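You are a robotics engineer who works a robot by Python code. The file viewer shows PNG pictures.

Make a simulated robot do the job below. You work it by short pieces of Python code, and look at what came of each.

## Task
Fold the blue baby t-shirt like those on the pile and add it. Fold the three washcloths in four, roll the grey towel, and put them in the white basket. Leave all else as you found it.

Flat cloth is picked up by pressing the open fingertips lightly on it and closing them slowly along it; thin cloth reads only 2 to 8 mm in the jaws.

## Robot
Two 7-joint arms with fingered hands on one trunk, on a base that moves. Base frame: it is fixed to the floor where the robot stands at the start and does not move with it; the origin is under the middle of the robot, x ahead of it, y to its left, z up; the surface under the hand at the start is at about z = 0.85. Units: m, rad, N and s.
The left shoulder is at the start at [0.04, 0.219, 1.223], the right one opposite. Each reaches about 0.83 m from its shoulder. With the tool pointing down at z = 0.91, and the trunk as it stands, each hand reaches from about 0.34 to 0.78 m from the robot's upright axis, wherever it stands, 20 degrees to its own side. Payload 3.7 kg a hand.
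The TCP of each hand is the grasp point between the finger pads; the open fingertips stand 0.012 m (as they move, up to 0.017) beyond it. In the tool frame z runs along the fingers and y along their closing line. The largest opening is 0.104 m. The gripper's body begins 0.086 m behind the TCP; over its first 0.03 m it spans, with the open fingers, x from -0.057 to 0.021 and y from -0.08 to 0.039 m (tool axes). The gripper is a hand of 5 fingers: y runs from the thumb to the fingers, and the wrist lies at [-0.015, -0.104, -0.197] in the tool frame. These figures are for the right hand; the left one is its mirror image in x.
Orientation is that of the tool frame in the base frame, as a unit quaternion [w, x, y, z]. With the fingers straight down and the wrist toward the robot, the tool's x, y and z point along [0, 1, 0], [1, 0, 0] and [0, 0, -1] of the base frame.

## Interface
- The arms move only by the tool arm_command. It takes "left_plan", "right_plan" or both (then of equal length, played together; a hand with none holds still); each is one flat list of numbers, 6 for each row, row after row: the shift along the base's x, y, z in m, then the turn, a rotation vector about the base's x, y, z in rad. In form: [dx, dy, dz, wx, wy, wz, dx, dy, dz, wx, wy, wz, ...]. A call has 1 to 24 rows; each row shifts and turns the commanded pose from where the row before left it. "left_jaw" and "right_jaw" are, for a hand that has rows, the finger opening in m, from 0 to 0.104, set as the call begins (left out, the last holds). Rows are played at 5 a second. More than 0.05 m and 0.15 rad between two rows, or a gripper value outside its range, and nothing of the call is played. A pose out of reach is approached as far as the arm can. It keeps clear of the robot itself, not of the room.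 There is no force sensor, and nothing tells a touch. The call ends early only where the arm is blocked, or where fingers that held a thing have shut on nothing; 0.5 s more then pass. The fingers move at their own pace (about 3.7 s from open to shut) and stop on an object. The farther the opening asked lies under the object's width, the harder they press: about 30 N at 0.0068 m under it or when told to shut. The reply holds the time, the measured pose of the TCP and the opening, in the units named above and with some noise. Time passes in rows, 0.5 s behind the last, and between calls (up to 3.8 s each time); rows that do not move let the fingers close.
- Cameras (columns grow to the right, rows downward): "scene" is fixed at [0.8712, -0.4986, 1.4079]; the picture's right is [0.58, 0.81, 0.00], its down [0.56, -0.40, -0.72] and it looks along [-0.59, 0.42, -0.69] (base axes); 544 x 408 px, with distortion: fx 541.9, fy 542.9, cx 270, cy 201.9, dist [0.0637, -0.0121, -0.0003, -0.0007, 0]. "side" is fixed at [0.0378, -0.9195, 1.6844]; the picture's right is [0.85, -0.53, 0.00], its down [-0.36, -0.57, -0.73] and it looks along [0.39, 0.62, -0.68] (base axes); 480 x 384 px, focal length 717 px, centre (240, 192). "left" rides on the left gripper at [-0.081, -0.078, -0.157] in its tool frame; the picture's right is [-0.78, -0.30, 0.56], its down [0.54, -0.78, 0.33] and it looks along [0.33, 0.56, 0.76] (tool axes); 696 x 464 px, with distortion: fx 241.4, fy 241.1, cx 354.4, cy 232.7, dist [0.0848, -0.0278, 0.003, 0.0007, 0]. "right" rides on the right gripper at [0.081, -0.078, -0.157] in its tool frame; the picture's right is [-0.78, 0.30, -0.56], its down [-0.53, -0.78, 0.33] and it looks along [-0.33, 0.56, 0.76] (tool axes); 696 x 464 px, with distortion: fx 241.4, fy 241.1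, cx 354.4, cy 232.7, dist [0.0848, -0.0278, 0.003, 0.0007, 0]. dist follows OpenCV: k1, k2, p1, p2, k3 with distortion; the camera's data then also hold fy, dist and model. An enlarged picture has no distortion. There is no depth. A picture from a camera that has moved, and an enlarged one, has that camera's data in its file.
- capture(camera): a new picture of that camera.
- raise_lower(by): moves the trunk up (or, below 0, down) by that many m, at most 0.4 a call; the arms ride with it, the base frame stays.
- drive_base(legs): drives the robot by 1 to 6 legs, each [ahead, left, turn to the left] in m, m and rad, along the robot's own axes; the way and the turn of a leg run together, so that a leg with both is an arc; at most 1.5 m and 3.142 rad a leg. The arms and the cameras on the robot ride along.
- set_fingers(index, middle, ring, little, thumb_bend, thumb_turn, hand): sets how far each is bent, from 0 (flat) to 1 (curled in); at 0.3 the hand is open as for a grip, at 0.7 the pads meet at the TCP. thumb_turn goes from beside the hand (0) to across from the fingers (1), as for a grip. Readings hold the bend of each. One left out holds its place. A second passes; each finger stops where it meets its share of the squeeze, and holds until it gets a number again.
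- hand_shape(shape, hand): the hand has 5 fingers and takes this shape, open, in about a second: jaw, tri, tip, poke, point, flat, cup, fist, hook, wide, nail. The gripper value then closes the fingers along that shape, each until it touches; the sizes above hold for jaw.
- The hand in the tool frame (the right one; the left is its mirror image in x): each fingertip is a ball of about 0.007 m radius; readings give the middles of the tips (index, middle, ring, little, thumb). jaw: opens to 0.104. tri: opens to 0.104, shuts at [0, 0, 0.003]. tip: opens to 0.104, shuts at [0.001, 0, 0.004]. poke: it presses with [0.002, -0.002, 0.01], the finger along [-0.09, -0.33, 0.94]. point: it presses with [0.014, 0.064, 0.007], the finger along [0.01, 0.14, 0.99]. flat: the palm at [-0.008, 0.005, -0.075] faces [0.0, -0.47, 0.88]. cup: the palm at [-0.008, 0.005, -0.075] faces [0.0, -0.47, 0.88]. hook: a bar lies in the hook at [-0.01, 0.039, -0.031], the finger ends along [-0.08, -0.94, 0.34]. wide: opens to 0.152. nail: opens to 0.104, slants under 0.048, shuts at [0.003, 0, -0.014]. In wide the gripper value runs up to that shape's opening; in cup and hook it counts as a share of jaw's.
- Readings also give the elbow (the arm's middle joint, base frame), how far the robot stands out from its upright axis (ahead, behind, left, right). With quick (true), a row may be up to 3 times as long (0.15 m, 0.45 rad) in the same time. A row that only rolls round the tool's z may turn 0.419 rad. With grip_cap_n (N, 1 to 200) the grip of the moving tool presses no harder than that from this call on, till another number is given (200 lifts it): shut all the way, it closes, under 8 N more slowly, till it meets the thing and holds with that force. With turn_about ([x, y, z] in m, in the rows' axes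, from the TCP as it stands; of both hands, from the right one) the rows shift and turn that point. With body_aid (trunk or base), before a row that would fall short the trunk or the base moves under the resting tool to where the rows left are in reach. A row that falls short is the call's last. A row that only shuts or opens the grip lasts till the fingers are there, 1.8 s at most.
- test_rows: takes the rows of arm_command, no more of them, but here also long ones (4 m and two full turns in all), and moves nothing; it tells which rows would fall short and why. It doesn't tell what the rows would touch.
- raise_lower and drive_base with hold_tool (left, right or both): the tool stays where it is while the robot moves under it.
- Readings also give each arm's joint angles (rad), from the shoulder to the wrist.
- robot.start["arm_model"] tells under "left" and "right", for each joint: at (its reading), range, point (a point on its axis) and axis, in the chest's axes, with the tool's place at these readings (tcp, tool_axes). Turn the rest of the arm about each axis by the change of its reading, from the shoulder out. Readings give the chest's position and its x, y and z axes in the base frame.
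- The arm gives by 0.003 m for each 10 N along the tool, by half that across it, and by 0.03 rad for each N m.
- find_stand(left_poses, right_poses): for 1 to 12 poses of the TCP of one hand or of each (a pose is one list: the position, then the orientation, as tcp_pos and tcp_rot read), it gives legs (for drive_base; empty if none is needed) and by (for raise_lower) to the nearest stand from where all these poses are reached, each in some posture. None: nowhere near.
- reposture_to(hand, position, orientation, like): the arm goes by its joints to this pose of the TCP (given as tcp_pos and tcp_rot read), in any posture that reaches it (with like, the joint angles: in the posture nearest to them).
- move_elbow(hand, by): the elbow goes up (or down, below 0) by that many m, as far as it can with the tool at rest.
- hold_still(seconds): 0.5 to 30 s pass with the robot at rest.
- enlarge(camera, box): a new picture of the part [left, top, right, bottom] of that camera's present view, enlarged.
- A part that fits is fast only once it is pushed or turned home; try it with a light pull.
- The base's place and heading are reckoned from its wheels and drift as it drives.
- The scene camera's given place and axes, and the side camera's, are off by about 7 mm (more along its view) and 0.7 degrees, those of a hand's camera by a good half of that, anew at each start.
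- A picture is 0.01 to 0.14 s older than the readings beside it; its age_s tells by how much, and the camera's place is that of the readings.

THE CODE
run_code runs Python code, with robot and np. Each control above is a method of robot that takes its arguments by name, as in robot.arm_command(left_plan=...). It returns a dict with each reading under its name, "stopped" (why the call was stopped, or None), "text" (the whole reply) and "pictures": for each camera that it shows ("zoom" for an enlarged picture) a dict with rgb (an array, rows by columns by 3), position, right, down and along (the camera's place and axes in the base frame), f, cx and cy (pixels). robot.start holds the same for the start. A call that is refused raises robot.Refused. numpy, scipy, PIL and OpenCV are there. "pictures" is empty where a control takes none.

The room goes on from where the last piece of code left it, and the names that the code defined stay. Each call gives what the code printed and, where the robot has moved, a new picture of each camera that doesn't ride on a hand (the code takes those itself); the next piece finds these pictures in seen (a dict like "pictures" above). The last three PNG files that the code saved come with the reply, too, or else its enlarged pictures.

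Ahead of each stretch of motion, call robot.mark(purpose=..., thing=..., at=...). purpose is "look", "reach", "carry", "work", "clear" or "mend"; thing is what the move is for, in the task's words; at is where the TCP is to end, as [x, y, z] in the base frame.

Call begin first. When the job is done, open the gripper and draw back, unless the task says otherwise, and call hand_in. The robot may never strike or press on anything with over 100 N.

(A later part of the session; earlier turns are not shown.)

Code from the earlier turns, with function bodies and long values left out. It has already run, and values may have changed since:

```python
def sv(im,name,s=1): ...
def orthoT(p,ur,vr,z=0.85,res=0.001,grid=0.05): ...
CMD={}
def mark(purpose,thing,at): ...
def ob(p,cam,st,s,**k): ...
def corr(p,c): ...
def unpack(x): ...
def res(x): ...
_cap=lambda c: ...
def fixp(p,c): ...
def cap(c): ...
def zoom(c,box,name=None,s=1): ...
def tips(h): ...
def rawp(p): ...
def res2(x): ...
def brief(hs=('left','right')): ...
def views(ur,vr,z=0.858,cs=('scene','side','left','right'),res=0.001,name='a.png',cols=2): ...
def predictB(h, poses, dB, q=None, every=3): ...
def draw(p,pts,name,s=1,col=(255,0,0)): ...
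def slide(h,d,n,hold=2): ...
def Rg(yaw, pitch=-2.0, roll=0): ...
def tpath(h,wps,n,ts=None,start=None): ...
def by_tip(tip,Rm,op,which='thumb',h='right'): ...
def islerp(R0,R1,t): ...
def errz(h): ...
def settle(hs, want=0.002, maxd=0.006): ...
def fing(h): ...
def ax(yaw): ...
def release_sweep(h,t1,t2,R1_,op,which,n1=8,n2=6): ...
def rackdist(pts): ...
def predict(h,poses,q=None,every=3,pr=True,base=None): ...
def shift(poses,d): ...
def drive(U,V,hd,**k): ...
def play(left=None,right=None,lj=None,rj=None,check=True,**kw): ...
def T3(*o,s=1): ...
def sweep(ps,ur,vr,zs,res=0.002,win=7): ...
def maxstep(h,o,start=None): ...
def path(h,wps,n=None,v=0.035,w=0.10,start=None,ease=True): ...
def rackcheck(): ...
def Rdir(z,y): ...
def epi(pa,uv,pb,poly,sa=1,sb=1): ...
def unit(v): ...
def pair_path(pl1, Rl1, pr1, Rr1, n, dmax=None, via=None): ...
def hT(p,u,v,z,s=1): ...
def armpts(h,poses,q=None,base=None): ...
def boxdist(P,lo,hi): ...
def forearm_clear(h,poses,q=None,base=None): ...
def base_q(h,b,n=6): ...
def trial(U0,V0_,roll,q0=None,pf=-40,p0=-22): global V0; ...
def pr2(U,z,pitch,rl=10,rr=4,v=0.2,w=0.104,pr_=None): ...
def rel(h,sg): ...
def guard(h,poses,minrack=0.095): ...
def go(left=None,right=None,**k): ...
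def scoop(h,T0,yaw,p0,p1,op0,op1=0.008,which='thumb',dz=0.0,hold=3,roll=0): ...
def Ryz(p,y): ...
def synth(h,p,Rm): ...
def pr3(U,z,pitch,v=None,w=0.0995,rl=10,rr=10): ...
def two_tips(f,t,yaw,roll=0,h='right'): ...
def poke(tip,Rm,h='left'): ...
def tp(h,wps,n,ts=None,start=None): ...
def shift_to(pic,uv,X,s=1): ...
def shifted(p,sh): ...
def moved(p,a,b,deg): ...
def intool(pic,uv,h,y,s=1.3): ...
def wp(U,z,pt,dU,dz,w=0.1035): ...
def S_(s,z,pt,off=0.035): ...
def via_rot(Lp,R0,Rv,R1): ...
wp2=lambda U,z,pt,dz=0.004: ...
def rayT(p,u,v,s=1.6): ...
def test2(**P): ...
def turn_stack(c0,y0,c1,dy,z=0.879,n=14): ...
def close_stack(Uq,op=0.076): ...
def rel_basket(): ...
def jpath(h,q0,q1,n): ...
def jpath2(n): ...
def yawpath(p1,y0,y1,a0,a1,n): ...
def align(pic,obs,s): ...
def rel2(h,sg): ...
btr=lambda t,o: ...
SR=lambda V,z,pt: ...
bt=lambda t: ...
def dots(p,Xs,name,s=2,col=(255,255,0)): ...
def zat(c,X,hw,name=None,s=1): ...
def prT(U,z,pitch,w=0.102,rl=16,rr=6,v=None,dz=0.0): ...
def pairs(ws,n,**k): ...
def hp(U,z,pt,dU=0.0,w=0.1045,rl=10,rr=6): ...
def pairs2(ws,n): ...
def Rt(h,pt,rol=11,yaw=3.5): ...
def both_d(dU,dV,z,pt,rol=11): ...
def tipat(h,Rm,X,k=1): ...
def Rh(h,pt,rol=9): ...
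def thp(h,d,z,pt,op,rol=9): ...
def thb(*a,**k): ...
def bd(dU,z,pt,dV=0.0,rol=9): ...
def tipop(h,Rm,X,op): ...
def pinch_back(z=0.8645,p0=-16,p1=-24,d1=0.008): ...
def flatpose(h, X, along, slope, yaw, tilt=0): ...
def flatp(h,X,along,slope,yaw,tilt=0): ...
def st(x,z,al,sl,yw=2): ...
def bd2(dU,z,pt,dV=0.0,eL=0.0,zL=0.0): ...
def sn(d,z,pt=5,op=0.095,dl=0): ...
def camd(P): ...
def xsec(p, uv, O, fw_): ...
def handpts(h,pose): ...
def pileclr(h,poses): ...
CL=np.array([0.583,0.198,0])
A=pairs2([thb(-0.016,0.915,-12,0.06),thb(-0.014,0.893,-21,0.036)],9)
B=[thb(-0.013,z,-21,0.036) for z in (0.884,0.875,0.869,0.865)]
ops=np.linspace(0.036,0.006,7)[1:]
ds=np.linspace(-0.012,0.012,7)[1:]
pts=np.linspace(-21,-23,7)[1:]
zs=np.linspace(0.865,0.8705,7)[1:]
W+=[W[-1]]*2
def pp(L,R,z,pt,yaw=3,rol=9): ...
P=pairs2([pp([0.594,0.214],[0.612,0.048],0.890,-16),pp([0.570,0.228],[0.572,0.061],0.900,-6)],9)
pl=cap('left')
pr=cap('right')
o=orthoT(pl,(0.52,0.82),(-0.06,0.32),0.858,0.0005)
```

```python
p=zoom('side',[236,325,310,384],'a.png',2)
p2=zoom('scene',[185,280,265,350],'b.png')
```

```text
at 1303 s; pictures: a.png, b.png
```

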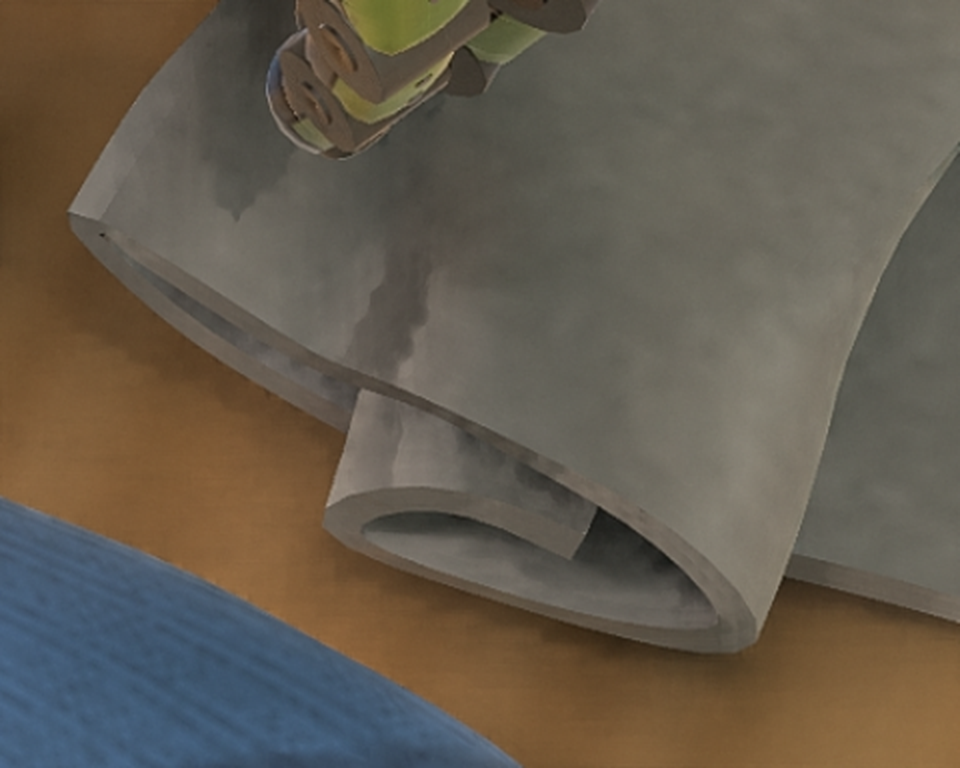

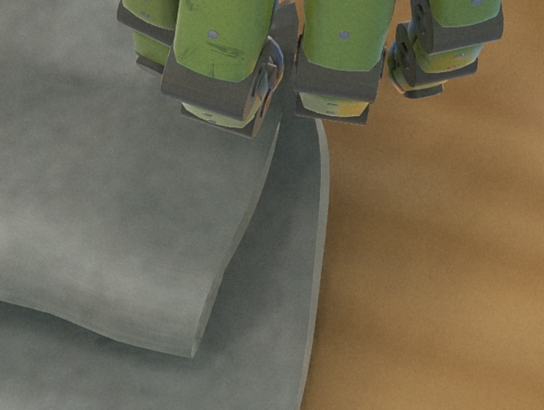

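```python
P=pairs2([pp([0.588,0.229],[0.594,0.063],0.924,6),pp([0.622,0.231],[0.631,0.065],0.936,19),pp([0.660,0.234],[0.671,0.068],0.924,30)],12)
print(test2(**P),camd(P),pileclr('right',P['right']))
mark('work','grey towel',P['right'][-1][0])
go(**P)
brief()
p=zoom('side',[265,320,345,384],'a.png',2)
pl=cap('left');sv(pl['rgb'],'b.png')
```

```text
every row is in reach 0.05519049395628159 0.048058112754498575
left rack 0.122 pile 0.352 board 0.237 end elb [0.4  0.41 1.17] q [ 1.22  1.01 -1.34  1.57  1.42 -1.33  0.66]
right rack 0.490 pile 0.164 board 0.237 end elb [ 0.53 -0.23  1.14] q [ 1.26 -0.11 -1.35  1.04  1.13 -1.45  1.15]
left cmd [0.66, 0.234, 0.924] err [ 0.5 -0.2  0.5] rot [0.1 0.  0.1] open 0.0 tipz [0.9203, 0.9191, 0.9212, 0.9286, 0.9271] [0.7, 0.71, 0.72, 0.72, 0.69, 1.0]
right cmd [0.671, 0.068, 0.924] err [-1.3 -1.9 -0.4] rot [ 0.1 -0.3  0. ] open 0.0 tipz [0.9195, 0.9161, 0.9203, 0.9267, 0.9232] [0.69, 0.7, 0.72, 0.72, 0.7, 1.0]
at 1307 s; pictures: scene, side, a.png, b.png
```

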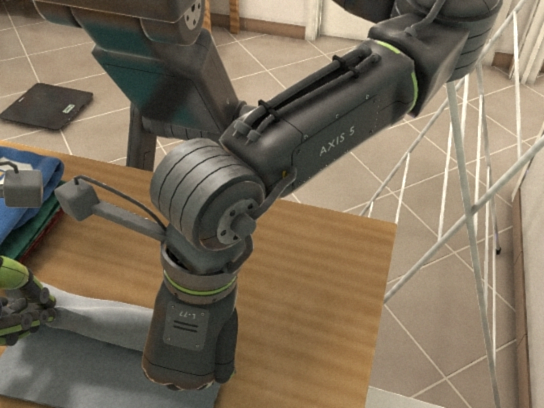

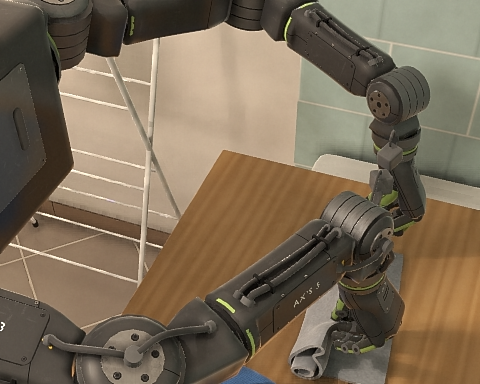

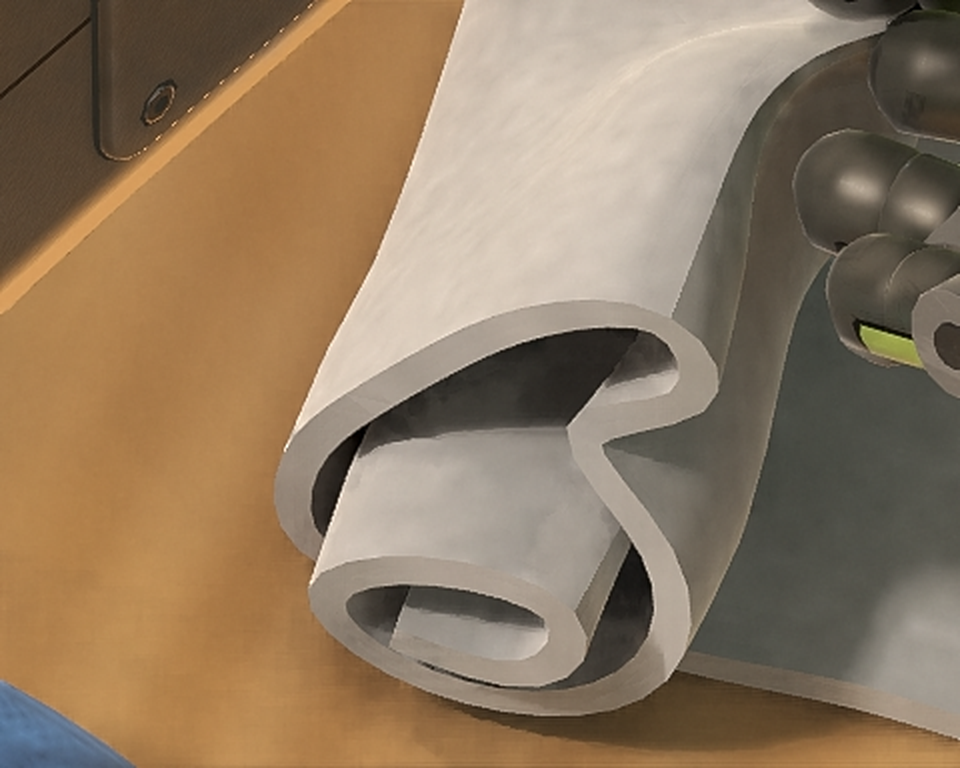

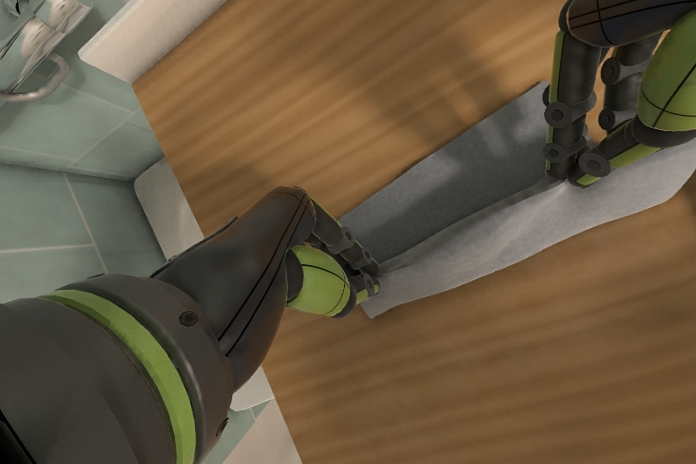

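```python
for uv,z in [((310,600),0.868),((690,630),0.868),((280,490),0.868)]: print(hT(p,*uv,z,2).round(3))
P=pairs2([pp([0.640,0.233],[0.651,0.067],0.914,21),pp([0.622,0.231],[0.632,0.065],0.900,10)],7)
print(test2(**P),camd(P),pileclr('right',P['right']))
mark('work','grey towel',P['right'][-1][0])
go(**P)
brief()
p=zoom('side',[255,320,335,384],'a.png',2)
pl=cap('left');sv(pl['rgb'],'b.png')
p2=zoom('scene',[0,240,280,408],'c.png')
```

```text
[ 0.619 -0.008  0.868]
[0.66  0.003 0.868]
[0.612 0.005 0.868]
every row is in reach 0.05542598628381553 0.05375891724878852
left rack 0.157 pile 0.365 board 0.255 end elb [0.33 0.45 1.18] q [ 1.09  1.28 -1.42  2.01  1.01 -0.94  0.98]
right rack 0.559 pile 0.184 board 0.255 end elb [ 0.54 -0.28  1.13] q [ 1.27  0.03 -1.62  1.55  0.8  -1.35  1.63]
left cmd [0.622, 0.231, 0.9] err [-0.3 -0.4 -0.1] rot [-0.1  0.2  0.2] open 0.0 tipz [0.8962, 0.895, 0.896, 0.9046, 0.8991] [0.7, 0.71, 0.72, 0.72, 0.69, 1.0]
right cmd [0.632, 0.065, 0.9] err [-1.1 -1.8  0.2] rot [-0.  -0.3  0.1] open 0.0 tipz [0.896, 0.8936, 0.8963, 0.9046, 0.897] [0.69, 0.7, 0.72, 0.72, 0.7, 1.0]
at 1309 s; pictures: scene, side, a.png, b.png, c.png
```

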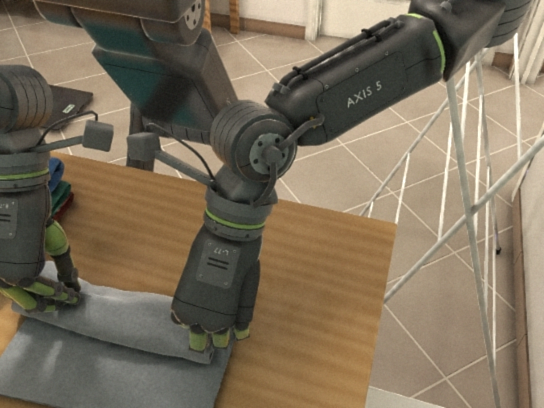

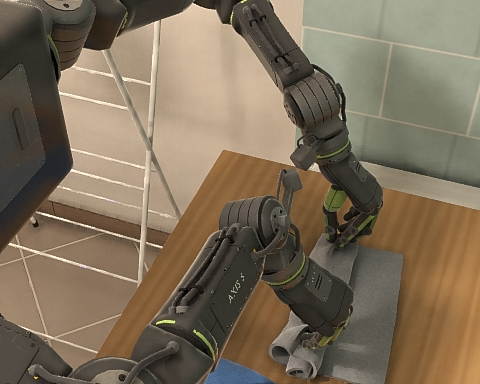

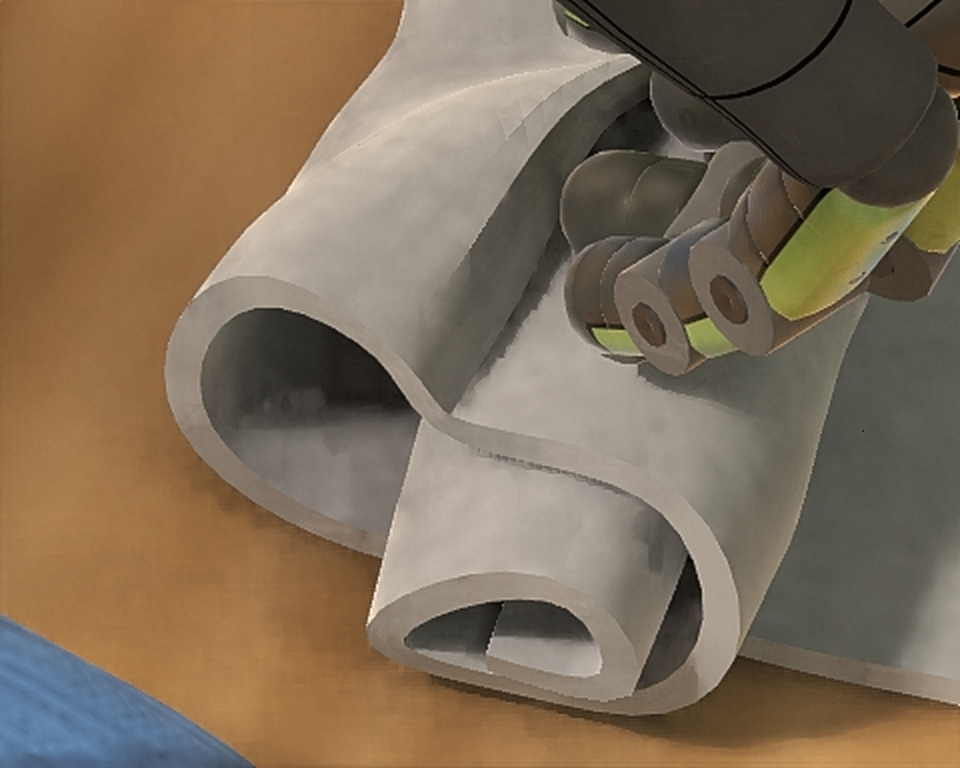

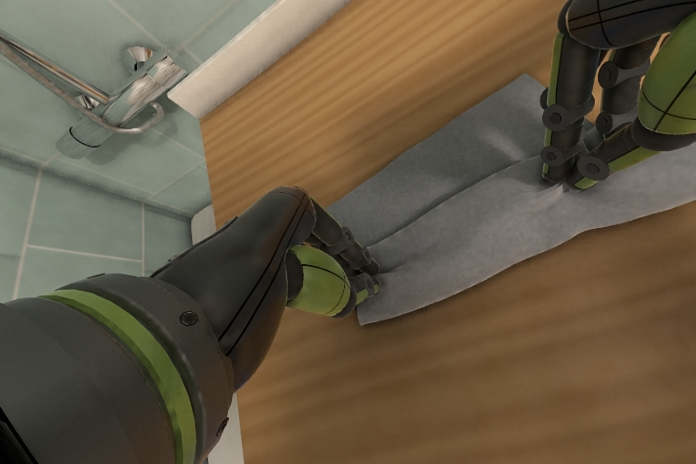

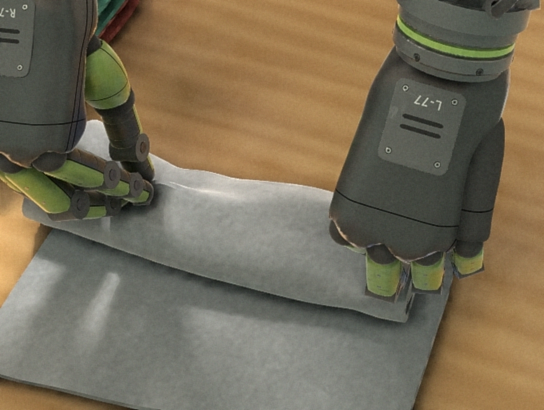

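```python
W=[pp([0.622,0.231],[0.632,0.065],0.901,10),pp([0.6215,0.231],[0.6315,0.065],0.902,9),pp([0.621,0.231],[0.631,0.065],0.903,8),pp([0.620,0.231],[0.630,0.065],0.904,6),pp([0.619,0.231],[0.629,0.065],0.906,4),pp([0.617,0.231],[0.627,0.065],0.909,1),pp([0.614,0.231],[0.624,0.065],0.913,-3),pp([0.610,0.231],[0.620,0.065],0.917,-7)]
mark('clear','grey towel',W[-1][1][0])
go(left=[w[0] for w in W],right=[w[1] for w in W],lj=0.036,rj=0.036)
brief()
p=zoom('side',[245,315,335,384],'a.png')
pl=cap('left');pr=cap('right')
o=orthoT(pl,(0.52,0.78),(-0.06,0.32),0.865,0.0005);sv(o,'b.png')
o=orthoT(pr,(0.52,0.78),(-0.06,0.32),0.865,0.0005);sv(o,'c.png')
```

```text
left rack 0.132 pile 0.357 board 0.242 end elb [0.28 0.46 1.19] q [ 0.95  1.43 -1.41  2.22  0.48 -0.76  1.34]
right rack 0.511 pile 0.174 board 0.242 end elb [ 0.54 -0.27  1.14] q [ 1.3   0.03 -1.75  1.76  0.48 -1.47  1.87]
left cmd [0.61, 0.231, 0.917] err [-0.7 -0.1 -0.3] rot [ 0.1 -0.1  0. ] open 0.0372 tipz [0.9168, 0.9144, 0.915, 0.9248, 0.9108] [0.57, 0.56, 0.56, 0.56, 0.55, 1.0]
right cmd [0.62, 0.065, 0.917] err [-1.2 -1.9 -0.1] rot [ 0.2 -0.2  0. ] open 0.0357 tipz [0.9174, 0.9146, 0.916, 0.9256, 0.9107] [0.56, 0.56, 0.56, 0.56, 0.57, 1.0]
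at 1312 s; pictures: scene, side, a.png, b.png, c.png
```

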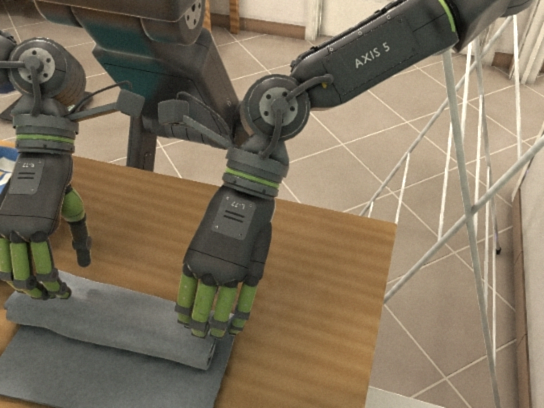

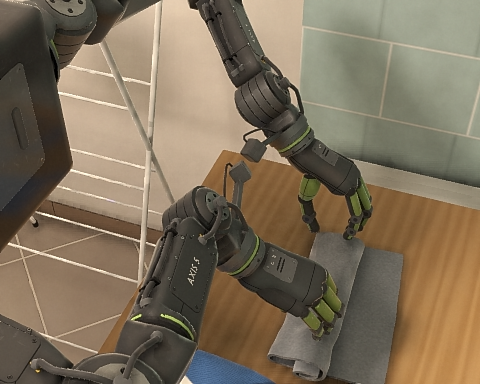

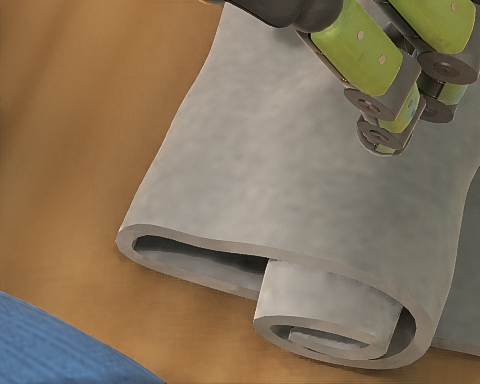

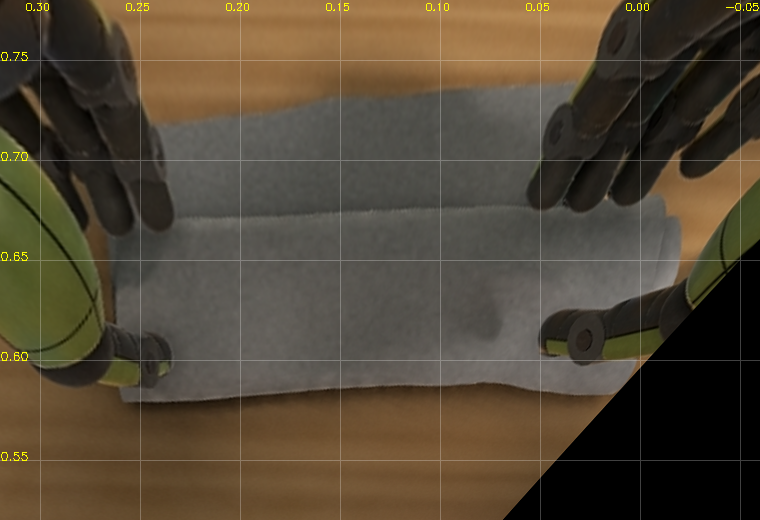

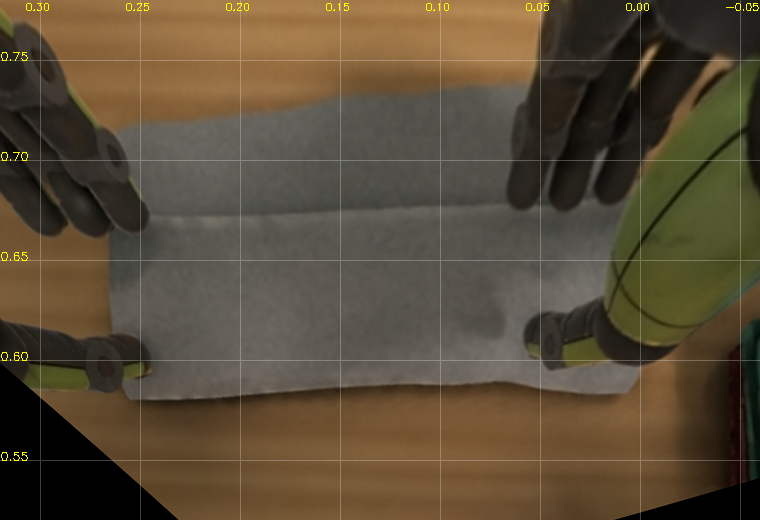

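```python
CL=np.array([0.581,0.217,0]);CR=np.array([0.586,0.051,0])
A=pairs2([thb(-0.008,0.895,-13,0.036),thb(-0.014,0.878,-16,0.036)],5)
B=[thb(-0.013,z,-16,0.036) for z in (0.871,0.866,0.863)]
P=dict(left=A['left']+[b[0] for b in B],right=A['right']+[b[1] for b in B])
print(test2(**P),camd(P),pileclr('right',P['right']))
mark('reach','grey towel',P['right'][-1][0])
go(**P)
brief()
pl=zoom('left',[290,100,660,340],'a.png');pr=zoom('right',[30,120,420,360],'b.png')
p=zoom('side',[240,300,340,384],'c.png')
```

```text
every row is in reach 0.055732187912450534 0.027532273037718703
left rack 0.128 pile 0.317 board 0.176 end elb [0.28 0.46 1.17] q [ 0.71  1.39 -1.46  2.23 -0.16 -0.75  1.78]
right rack 0.500 pile 0.110 board 0.176 end elb [ 0.53 -0.27  1.11] q [ 1.21  0.02 -1.93  1.81  0.19 -1.54  2.05]
left cmd [0.5917, 0.218, 0.8729] err [-0.4 -0.7  1.5] rot [ 0.1 -0.   0.1] open 0.0375 tipz [0.8784, 0.8762, 0.8767, 0.8865, 0.8646] [0.57, 0.56, 0.56, 0.56, 0.56, 1.0]
right cmd [0.5967, 0.0511, 0.8729] err [-1.9 -2.1  0.4] rot [-0.2 -0.3  0.1] open 0.0357 tipz [0.8777, 0.875, 0.8769, 0.8865, 0.8631] [0.56, 0.56, 0.56, 0.56, 0.57, 1.0]
at 1313 s; pictures: scene, side, a.png, b.png, c.png
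```

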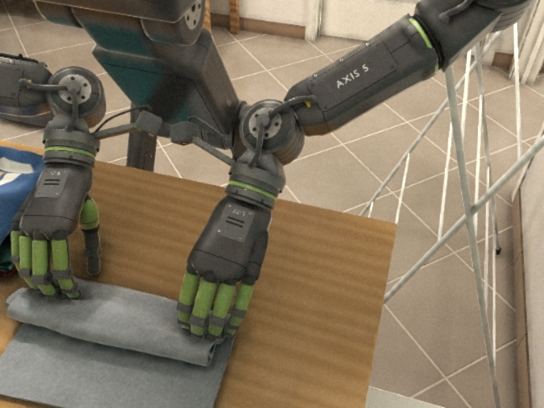

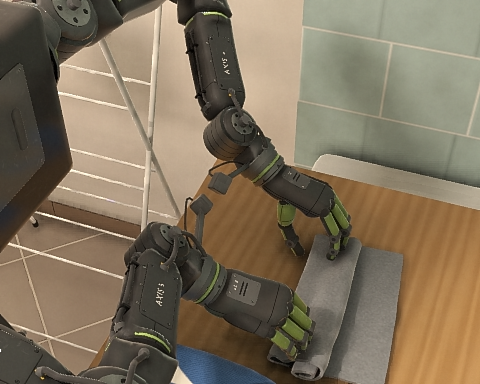

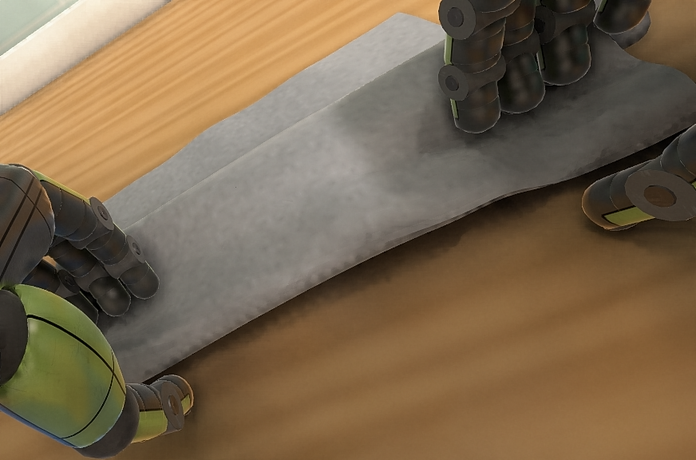

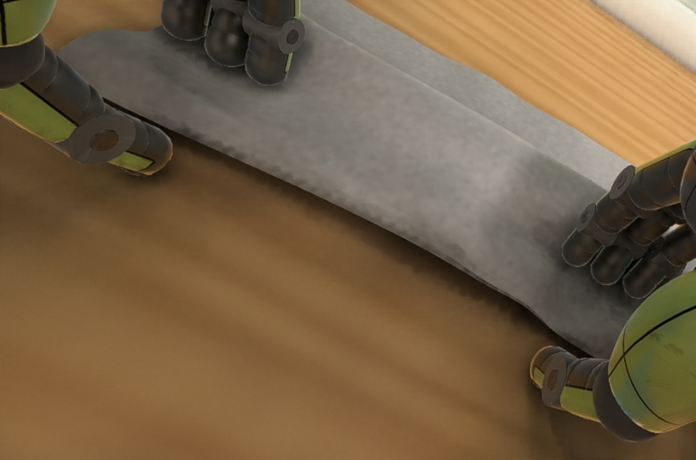

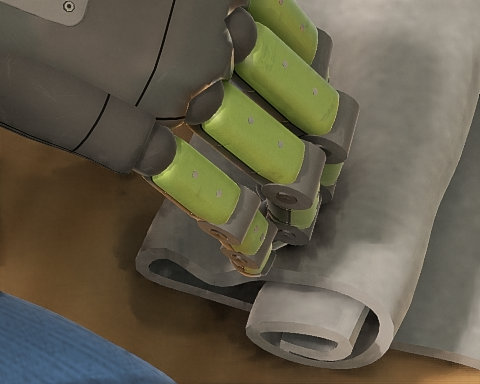

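```python
ops=np.linspace(0.036,0.006,7)[1:];ds=np.linspace(-0.013,0.009,7)[1:];pts=np.linspace(-16,-23,7)[1:];zs=np.linspace(0.864,0.8675,7)[1:]
W=[thb(d_,z_,p_,o_) for d_,z_,p_,o_ in zip(ds,zs,pts,ops)];W+=[W[-1]]*2
mark('work','grey towel',W[-1][1][0])
go(left=[w[0] for w in W],right=[w[1] for w in W],lj=0.0,rj=0.0)
brief()
pL0=CMD['left'][0].copy();pR0=CMD['right'][0].copy()
pl=zoom('left',[290,100,660,340],'a.png');pr=zoom('right',[30,120,420,360],'b.png')
p=zoom('side',[240,300,340,384],'c.png')
```

```text
left rack 0.129 pile 0.312 board 0.158 end elb [0.27 0.46 1.16] q [ 0.63  1.38 -1.44  2.21 -0.43 -0.78  1.94]
right rack 0.503 pile 0.093 board 0.158 end elb [ 0.53 -0.27  1.11] q [ 1.2  -0.01 -2.    1.8   0.07 -1.59  2.1 ]
left cmd [0.5985, 0.2184, 0.8743] err [-0.9 -1.4  2.1] rot [-0.1 -0.1 -0.2] open 0.0 tipz [0.876, 0.8722, 0.8726, 0.8822, 0.8702] [0.66, 0.7, 0.72, 0.72, 0.7, 1.0]
right cmd [0.6035, 0.0514, 0.8743] err [-1.2 -2.4 -0.2] rot [-0.1  0.   0.1] open 0.0 tipz [0.8727, 0.8698, 0.8696, 0.8798, 0.8715] [0.7, 0.72, 0.72, 0.72, 0.7, 1.0]
at 1316 s; pictures: scene, side, a.png, b.png, c.png
```

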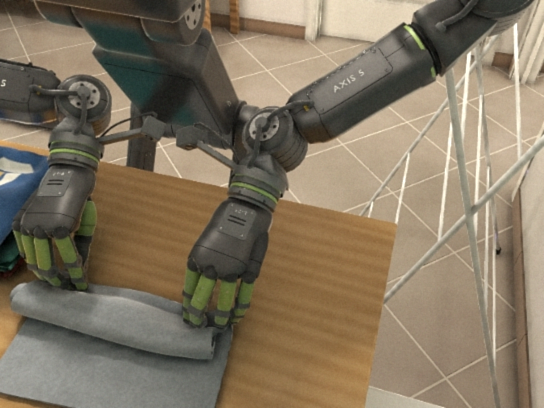

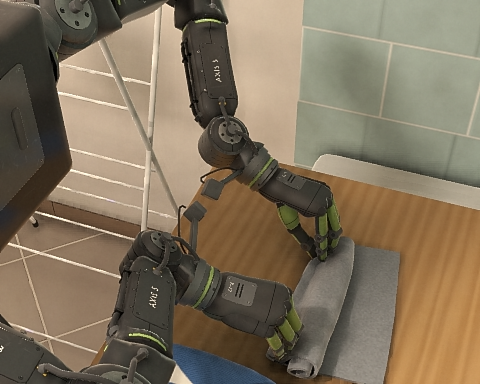

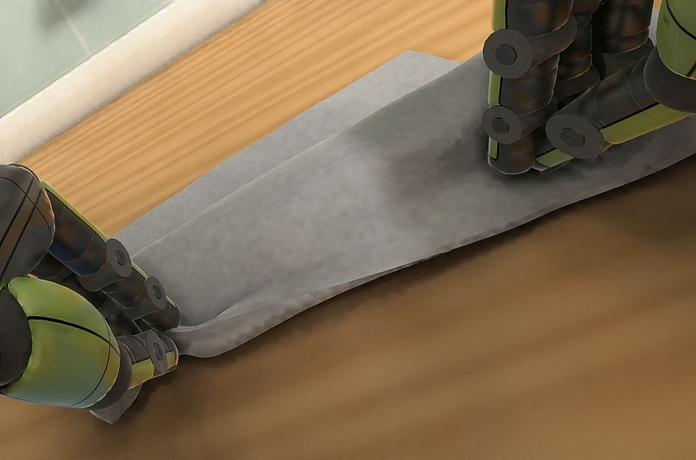

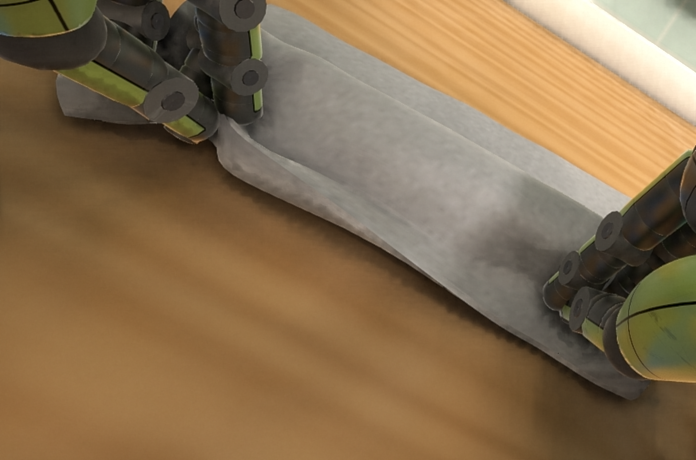

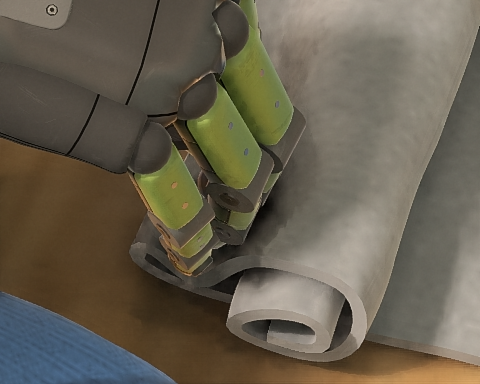

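```python
print(hT(pl,570,217,0.860).round(4),hT(pl,470,243,0.860).round(4),hT(pr,565,355,0.860).round(4),hT(pr,520,330,0.860).round(4))
W=[thp('right',0.008,0.873,-22,0.006),thp('right',0.004,0.879,-21,0.012),thp('right',-0.002,0.881,-20,0.018),thp('right',-0.008,0.881,-19,0.024),thp('right',-0.014,0.880,-18,0.03),thp('right',-0.018,0.877,-17,0.036),thp('right',-0.020,0.871,-16,0.036),thp('right',-0.020,0.865,-15,0.036),thp('right',-0.019,0.861,-15,0.036)]
mark('mend','grey towel',W[-1][0])
go(right=W,rj=0.036)
brief(('right',))
pl=zoom('left',[400,100,696,300],'a.png');pr=zoom('right',[230,200,450,360],'b.png')
```

```text
[0.577 0.066 0.86 ] [0.584 0.094 0.86 ] [0.588 0.044 0.86 ] [0.588 0.066 0.86 ]
right rack 0.496 pile 0.100 board 0.166 end elb [ 0.53 -0.27  1.11] q [ 1.2   0.02 -1.92  1.82  0.21 -1.55  2.04]
right cmd [0.5909, 0.0508, 0.8705] err [-1.9 -1.7  1.8] rot [ 0.2 -0.2  0.1] open 0.0357 tipz [0.8765, 0.8744, 0.874, 0.8854, 0.8632] [0.56, 0.56, 0.56, 0.56, 0.57, 1.0]
at 1319 s; pictures: scene, side, a.png, b.png
```

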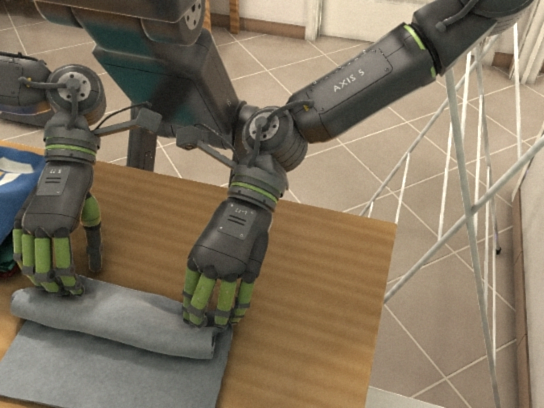

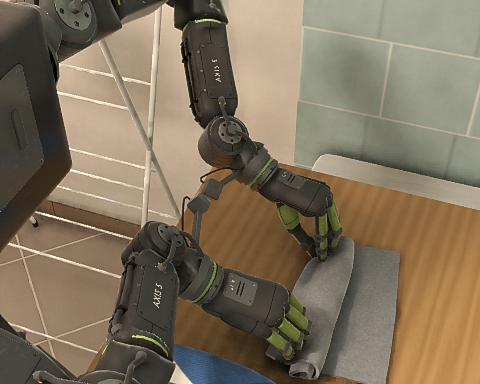

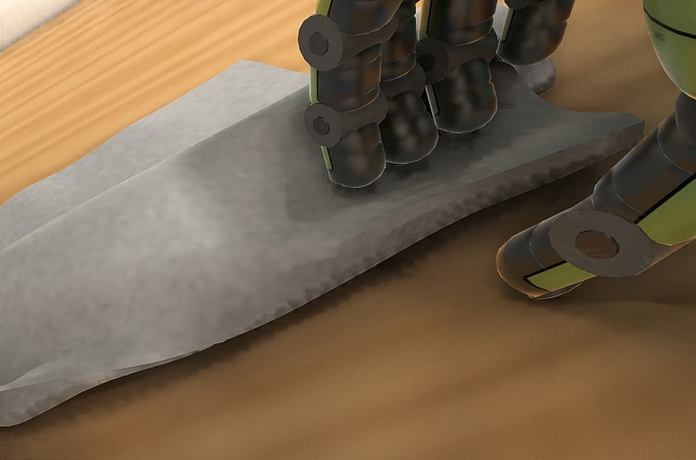

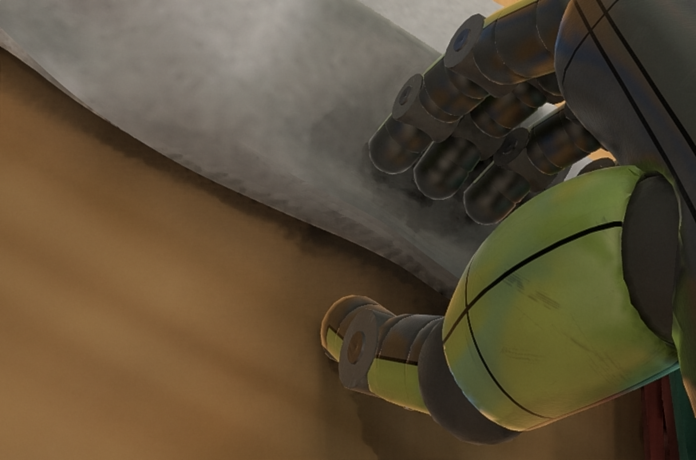

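```python
ops=np.linspace(0.036,0.006,7)[1:];ds=[-0.012,-0.006,-0.001,0.003,0.006,0.008];pts=np.linspace(-15,-20,7)[1:];zs=[0.8622,0.8625,0.8627,0.863,0.8638,0.865]
W=[thp('right',d_,z_,p_,o_) for d_,z_,p_,o_ in zip(ds,zs,pts,ops)];W+=[W[-1]]*2
mark('work','grey towel',W[-1][0])
go(right=W,rj=0.0)
brief(('right',))
pl=zoom('left',[400,100,696,300],'a.png');pr=zoom('right',[230,200,450,360],'b.png')
```

```text
right rack 0.505 pile 0.098 board 0.164 end elb [ 0.52 -0.27  1.1 ] q [ 1.2   0.01 -1.96  1.79  0.12 -1.56  2.07]
right cmd [0.6029, 0.0514, 0.8714] err [-1.5 -1.7  0.7] rot [ 0.1 -0.2  0.2] open 0.0 tipz [0.8704, 0.8676, 0.8672, 0.8776, 0.8631] [0.68, 0.7, 0.71, 0.72, 0.7, 1.0]
at 1321 s; pictures: scene, side, a.png, b.png
```

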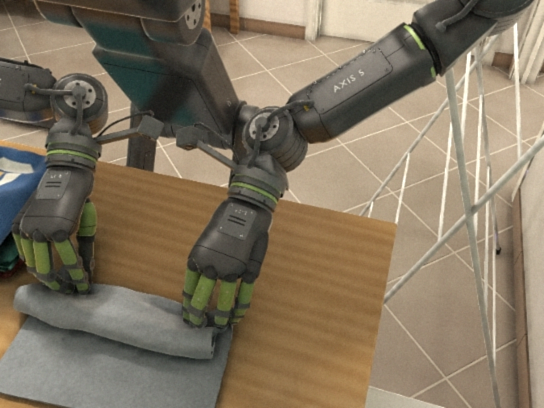

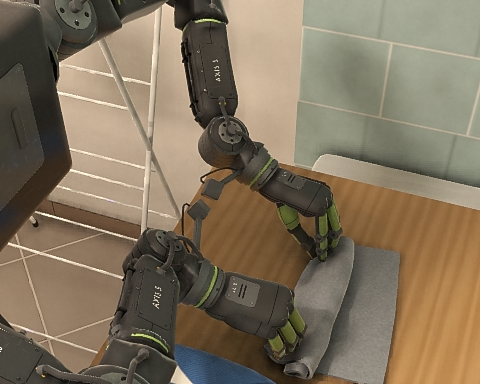

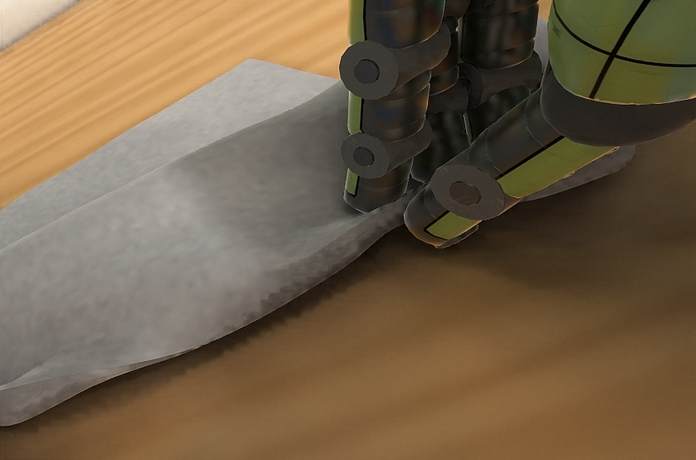

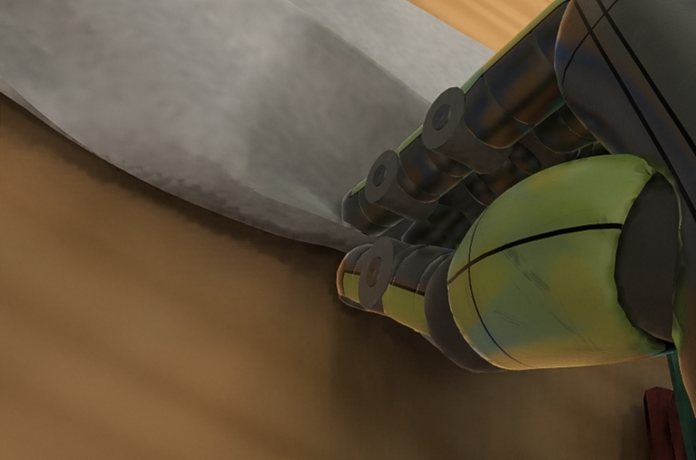

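```python
P=pairs2([pp([0.584,0.221],[0.590,0.054],0.896,-9),pp([0.592,0.222],[0.598,0.055],0.921,5),pp([0.626,0.224],[0.633,0.057],0.933,19),pp([0.664,0.227],[0.672,0.060],0.922,30)],17)
print(test2(**P),camd(P),pileclr('right',P['right']))
mark('work','grey towel',P['right'][-1][0])
go(**P)
brief()
p=zoom('side',[265,320,345,384],'a.png',2)
pl=cap('left');sv(pl['rgb'],'b.png');pr=cap('right');sv(pr['rgb'],'c.png')
```

```text
every row is in reach 0.05617882947425205 0.028090288884173864
left rack 0.126 pile 0.315 board 0.167 end elb [0.41 0.4  1.16] q [ 1.2   0.98 -1.31  1.55  1.4  -1.34  0.67]
right rack 0.499 pile 0.106 board 0.172 end elb [ 0.54 -0.24  1.15] q [ 1.31 -0.08 -1.45  1.05  1.23 -1.39  1.17]
left cmd [0.664, 0.227, 0.922] err [-0.5 -1.  -0. ] rot [-0.   0.2 -0. ] open 0.0 tipz [0.9159, 0.9136, 0.9184, 0.9261, 0.923] [0.66, 0.7, 0.72, 0.72, 0.7, 1.0]
right cmd [0.672, 0.06, 0.922] err [-1.3 -1.2  0.3] rot [ 0.  -0.   0.1] open 0.0 tipz [0.9168, 0.9134, 0.9186, 0.9257, 0.9235] [0.68, 0.7, 0.72, 0.72, 0.7, 1.0]
at 1325 s; pictures: scene, side, a.png, b.png, c.png
```

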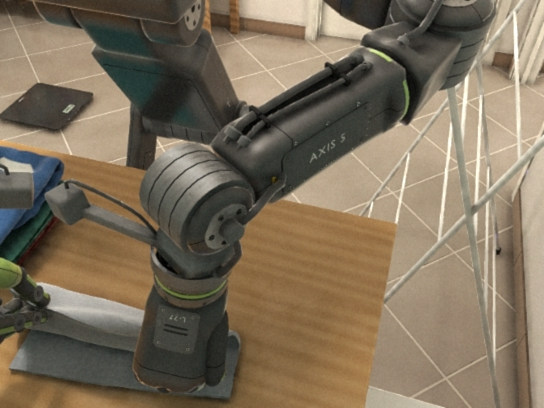

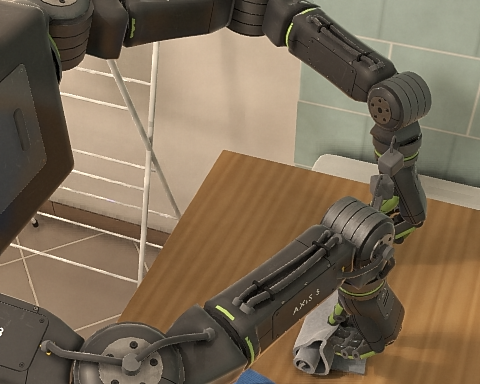

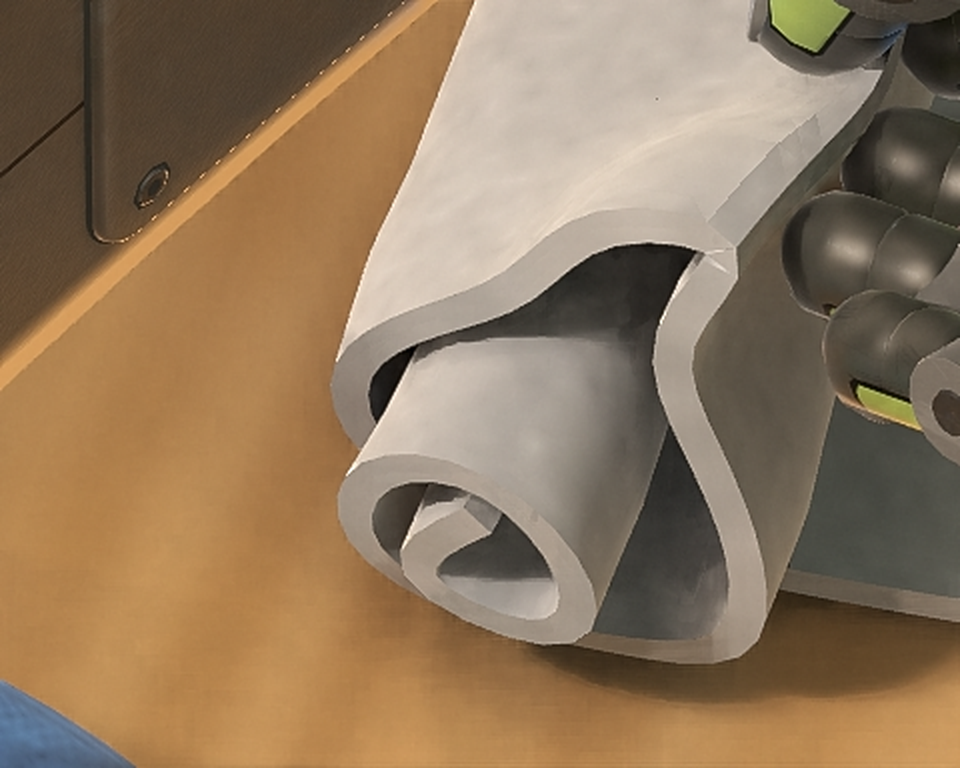

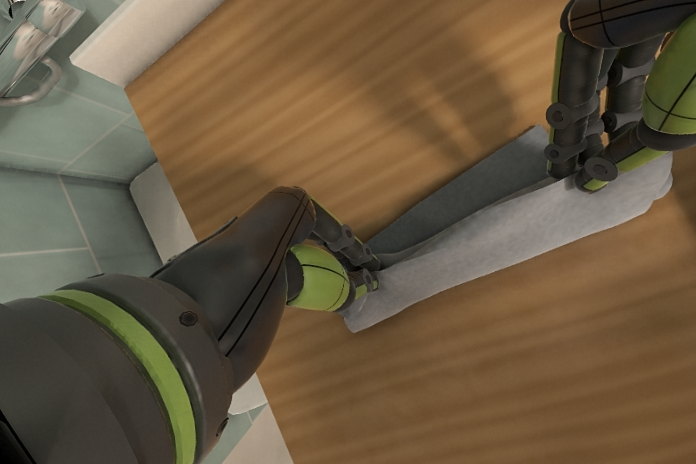

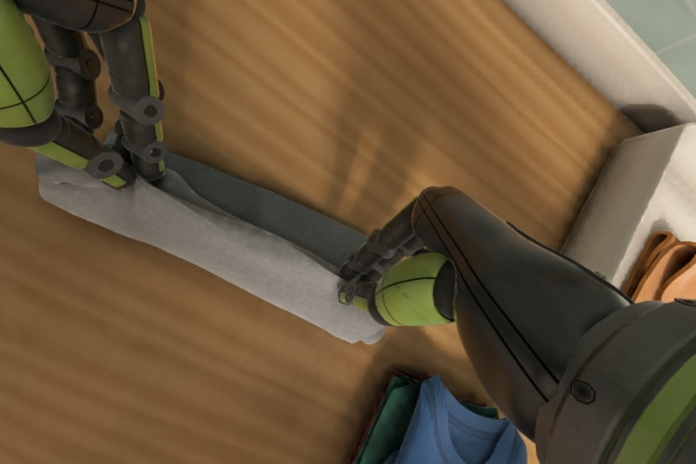

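```python
for uv,z in [((340,490),0.875),((590,620),0.866),((745,640),0.864),((335,390),0.87)]: print(hT(p,*uv,z,2).round(3))
print(hT(pl,537,125,0.857).round(3),hT(pr,110,133,0.857).round(3))
P=pairs2([pp([0.684,0.229],[0.692,0.062],0.910,34)],5)
print(test2(**P))
mark('work','grey towel',P['right'][-1][0])
go(**P)
p=zoom('side',[275,320,355,384],'a.png',2)
pl=cap('left');sv(pl['rgb'],'b.png');pr=cap('right');sv(pr['rgb'],'c.png')
```

```text
[0.619 0.002 0.875]
[0.649 0.002 0.866]
[0.665 0.007 0.864]
[0.614 0.018 0.87 ]
[0.716 0.035 0.857] [0.67  0.288 0.857]
every row is in reach
left rack 0.196 pile 0.385 board 0.275 end elb [0.43 0.39 1.16] q [ 1.25  0.89 -1.37  1.37  1.46 -1.37  0.59]
right rack 0.608 pile 0.210 board 0.275 end elb [ 0.53 -0.21  1.15] q [ 1.31 -0.17 -1.43  0.8   1.29 -1.38  1.01]
at 1326 s; pictures: scene, side, a.png, b.png, c.png
```

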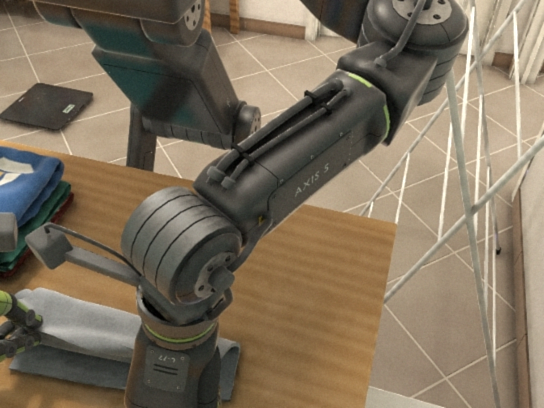

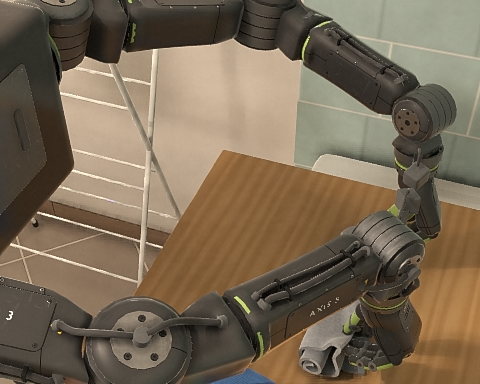

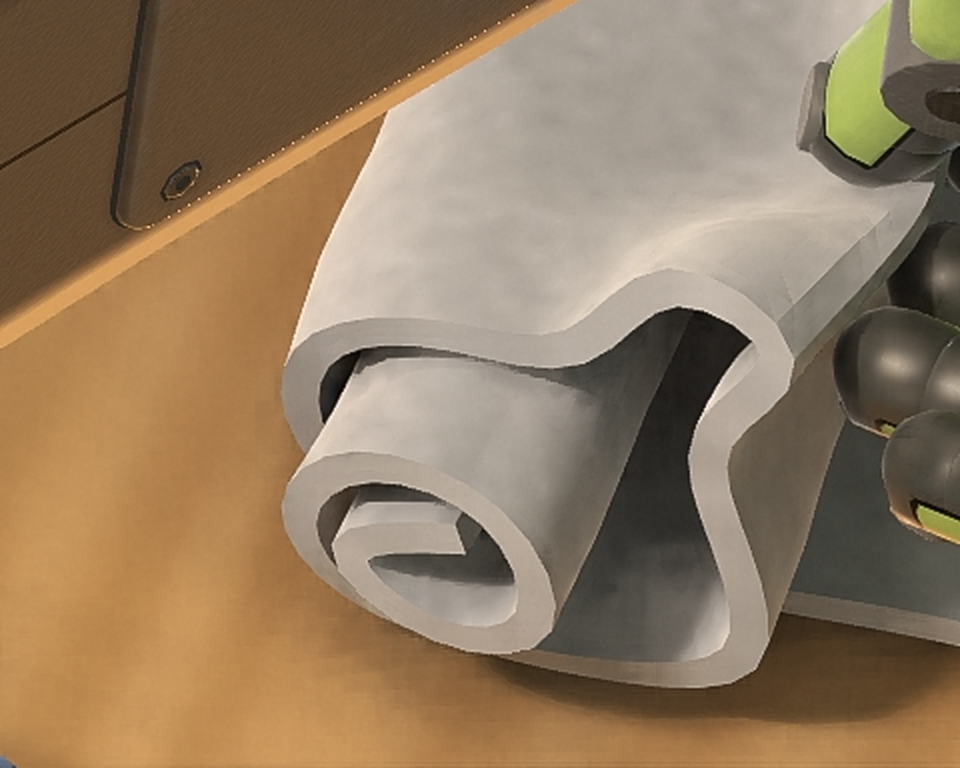

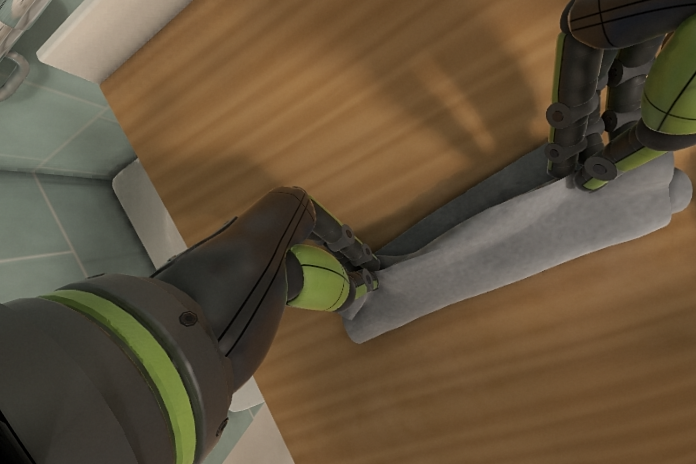

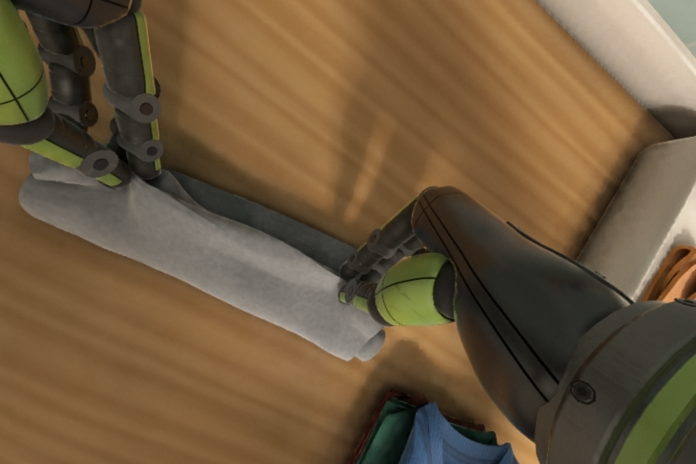

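```python
p2=zoom('scene',[175,320,275,408],'a.png')
o=orthoT(pr,(0.56,0.76),(-0.04,0.32),0.865,0.0004);sv(o,'b.png')
o=orthoT(cap('scene'),(0.56,0.76),(-0.04,0.32),0.858,0.0004);sv(o,'c.png')
```

```text
at 1326 s; pictures: a.png, b.png, c.png
```

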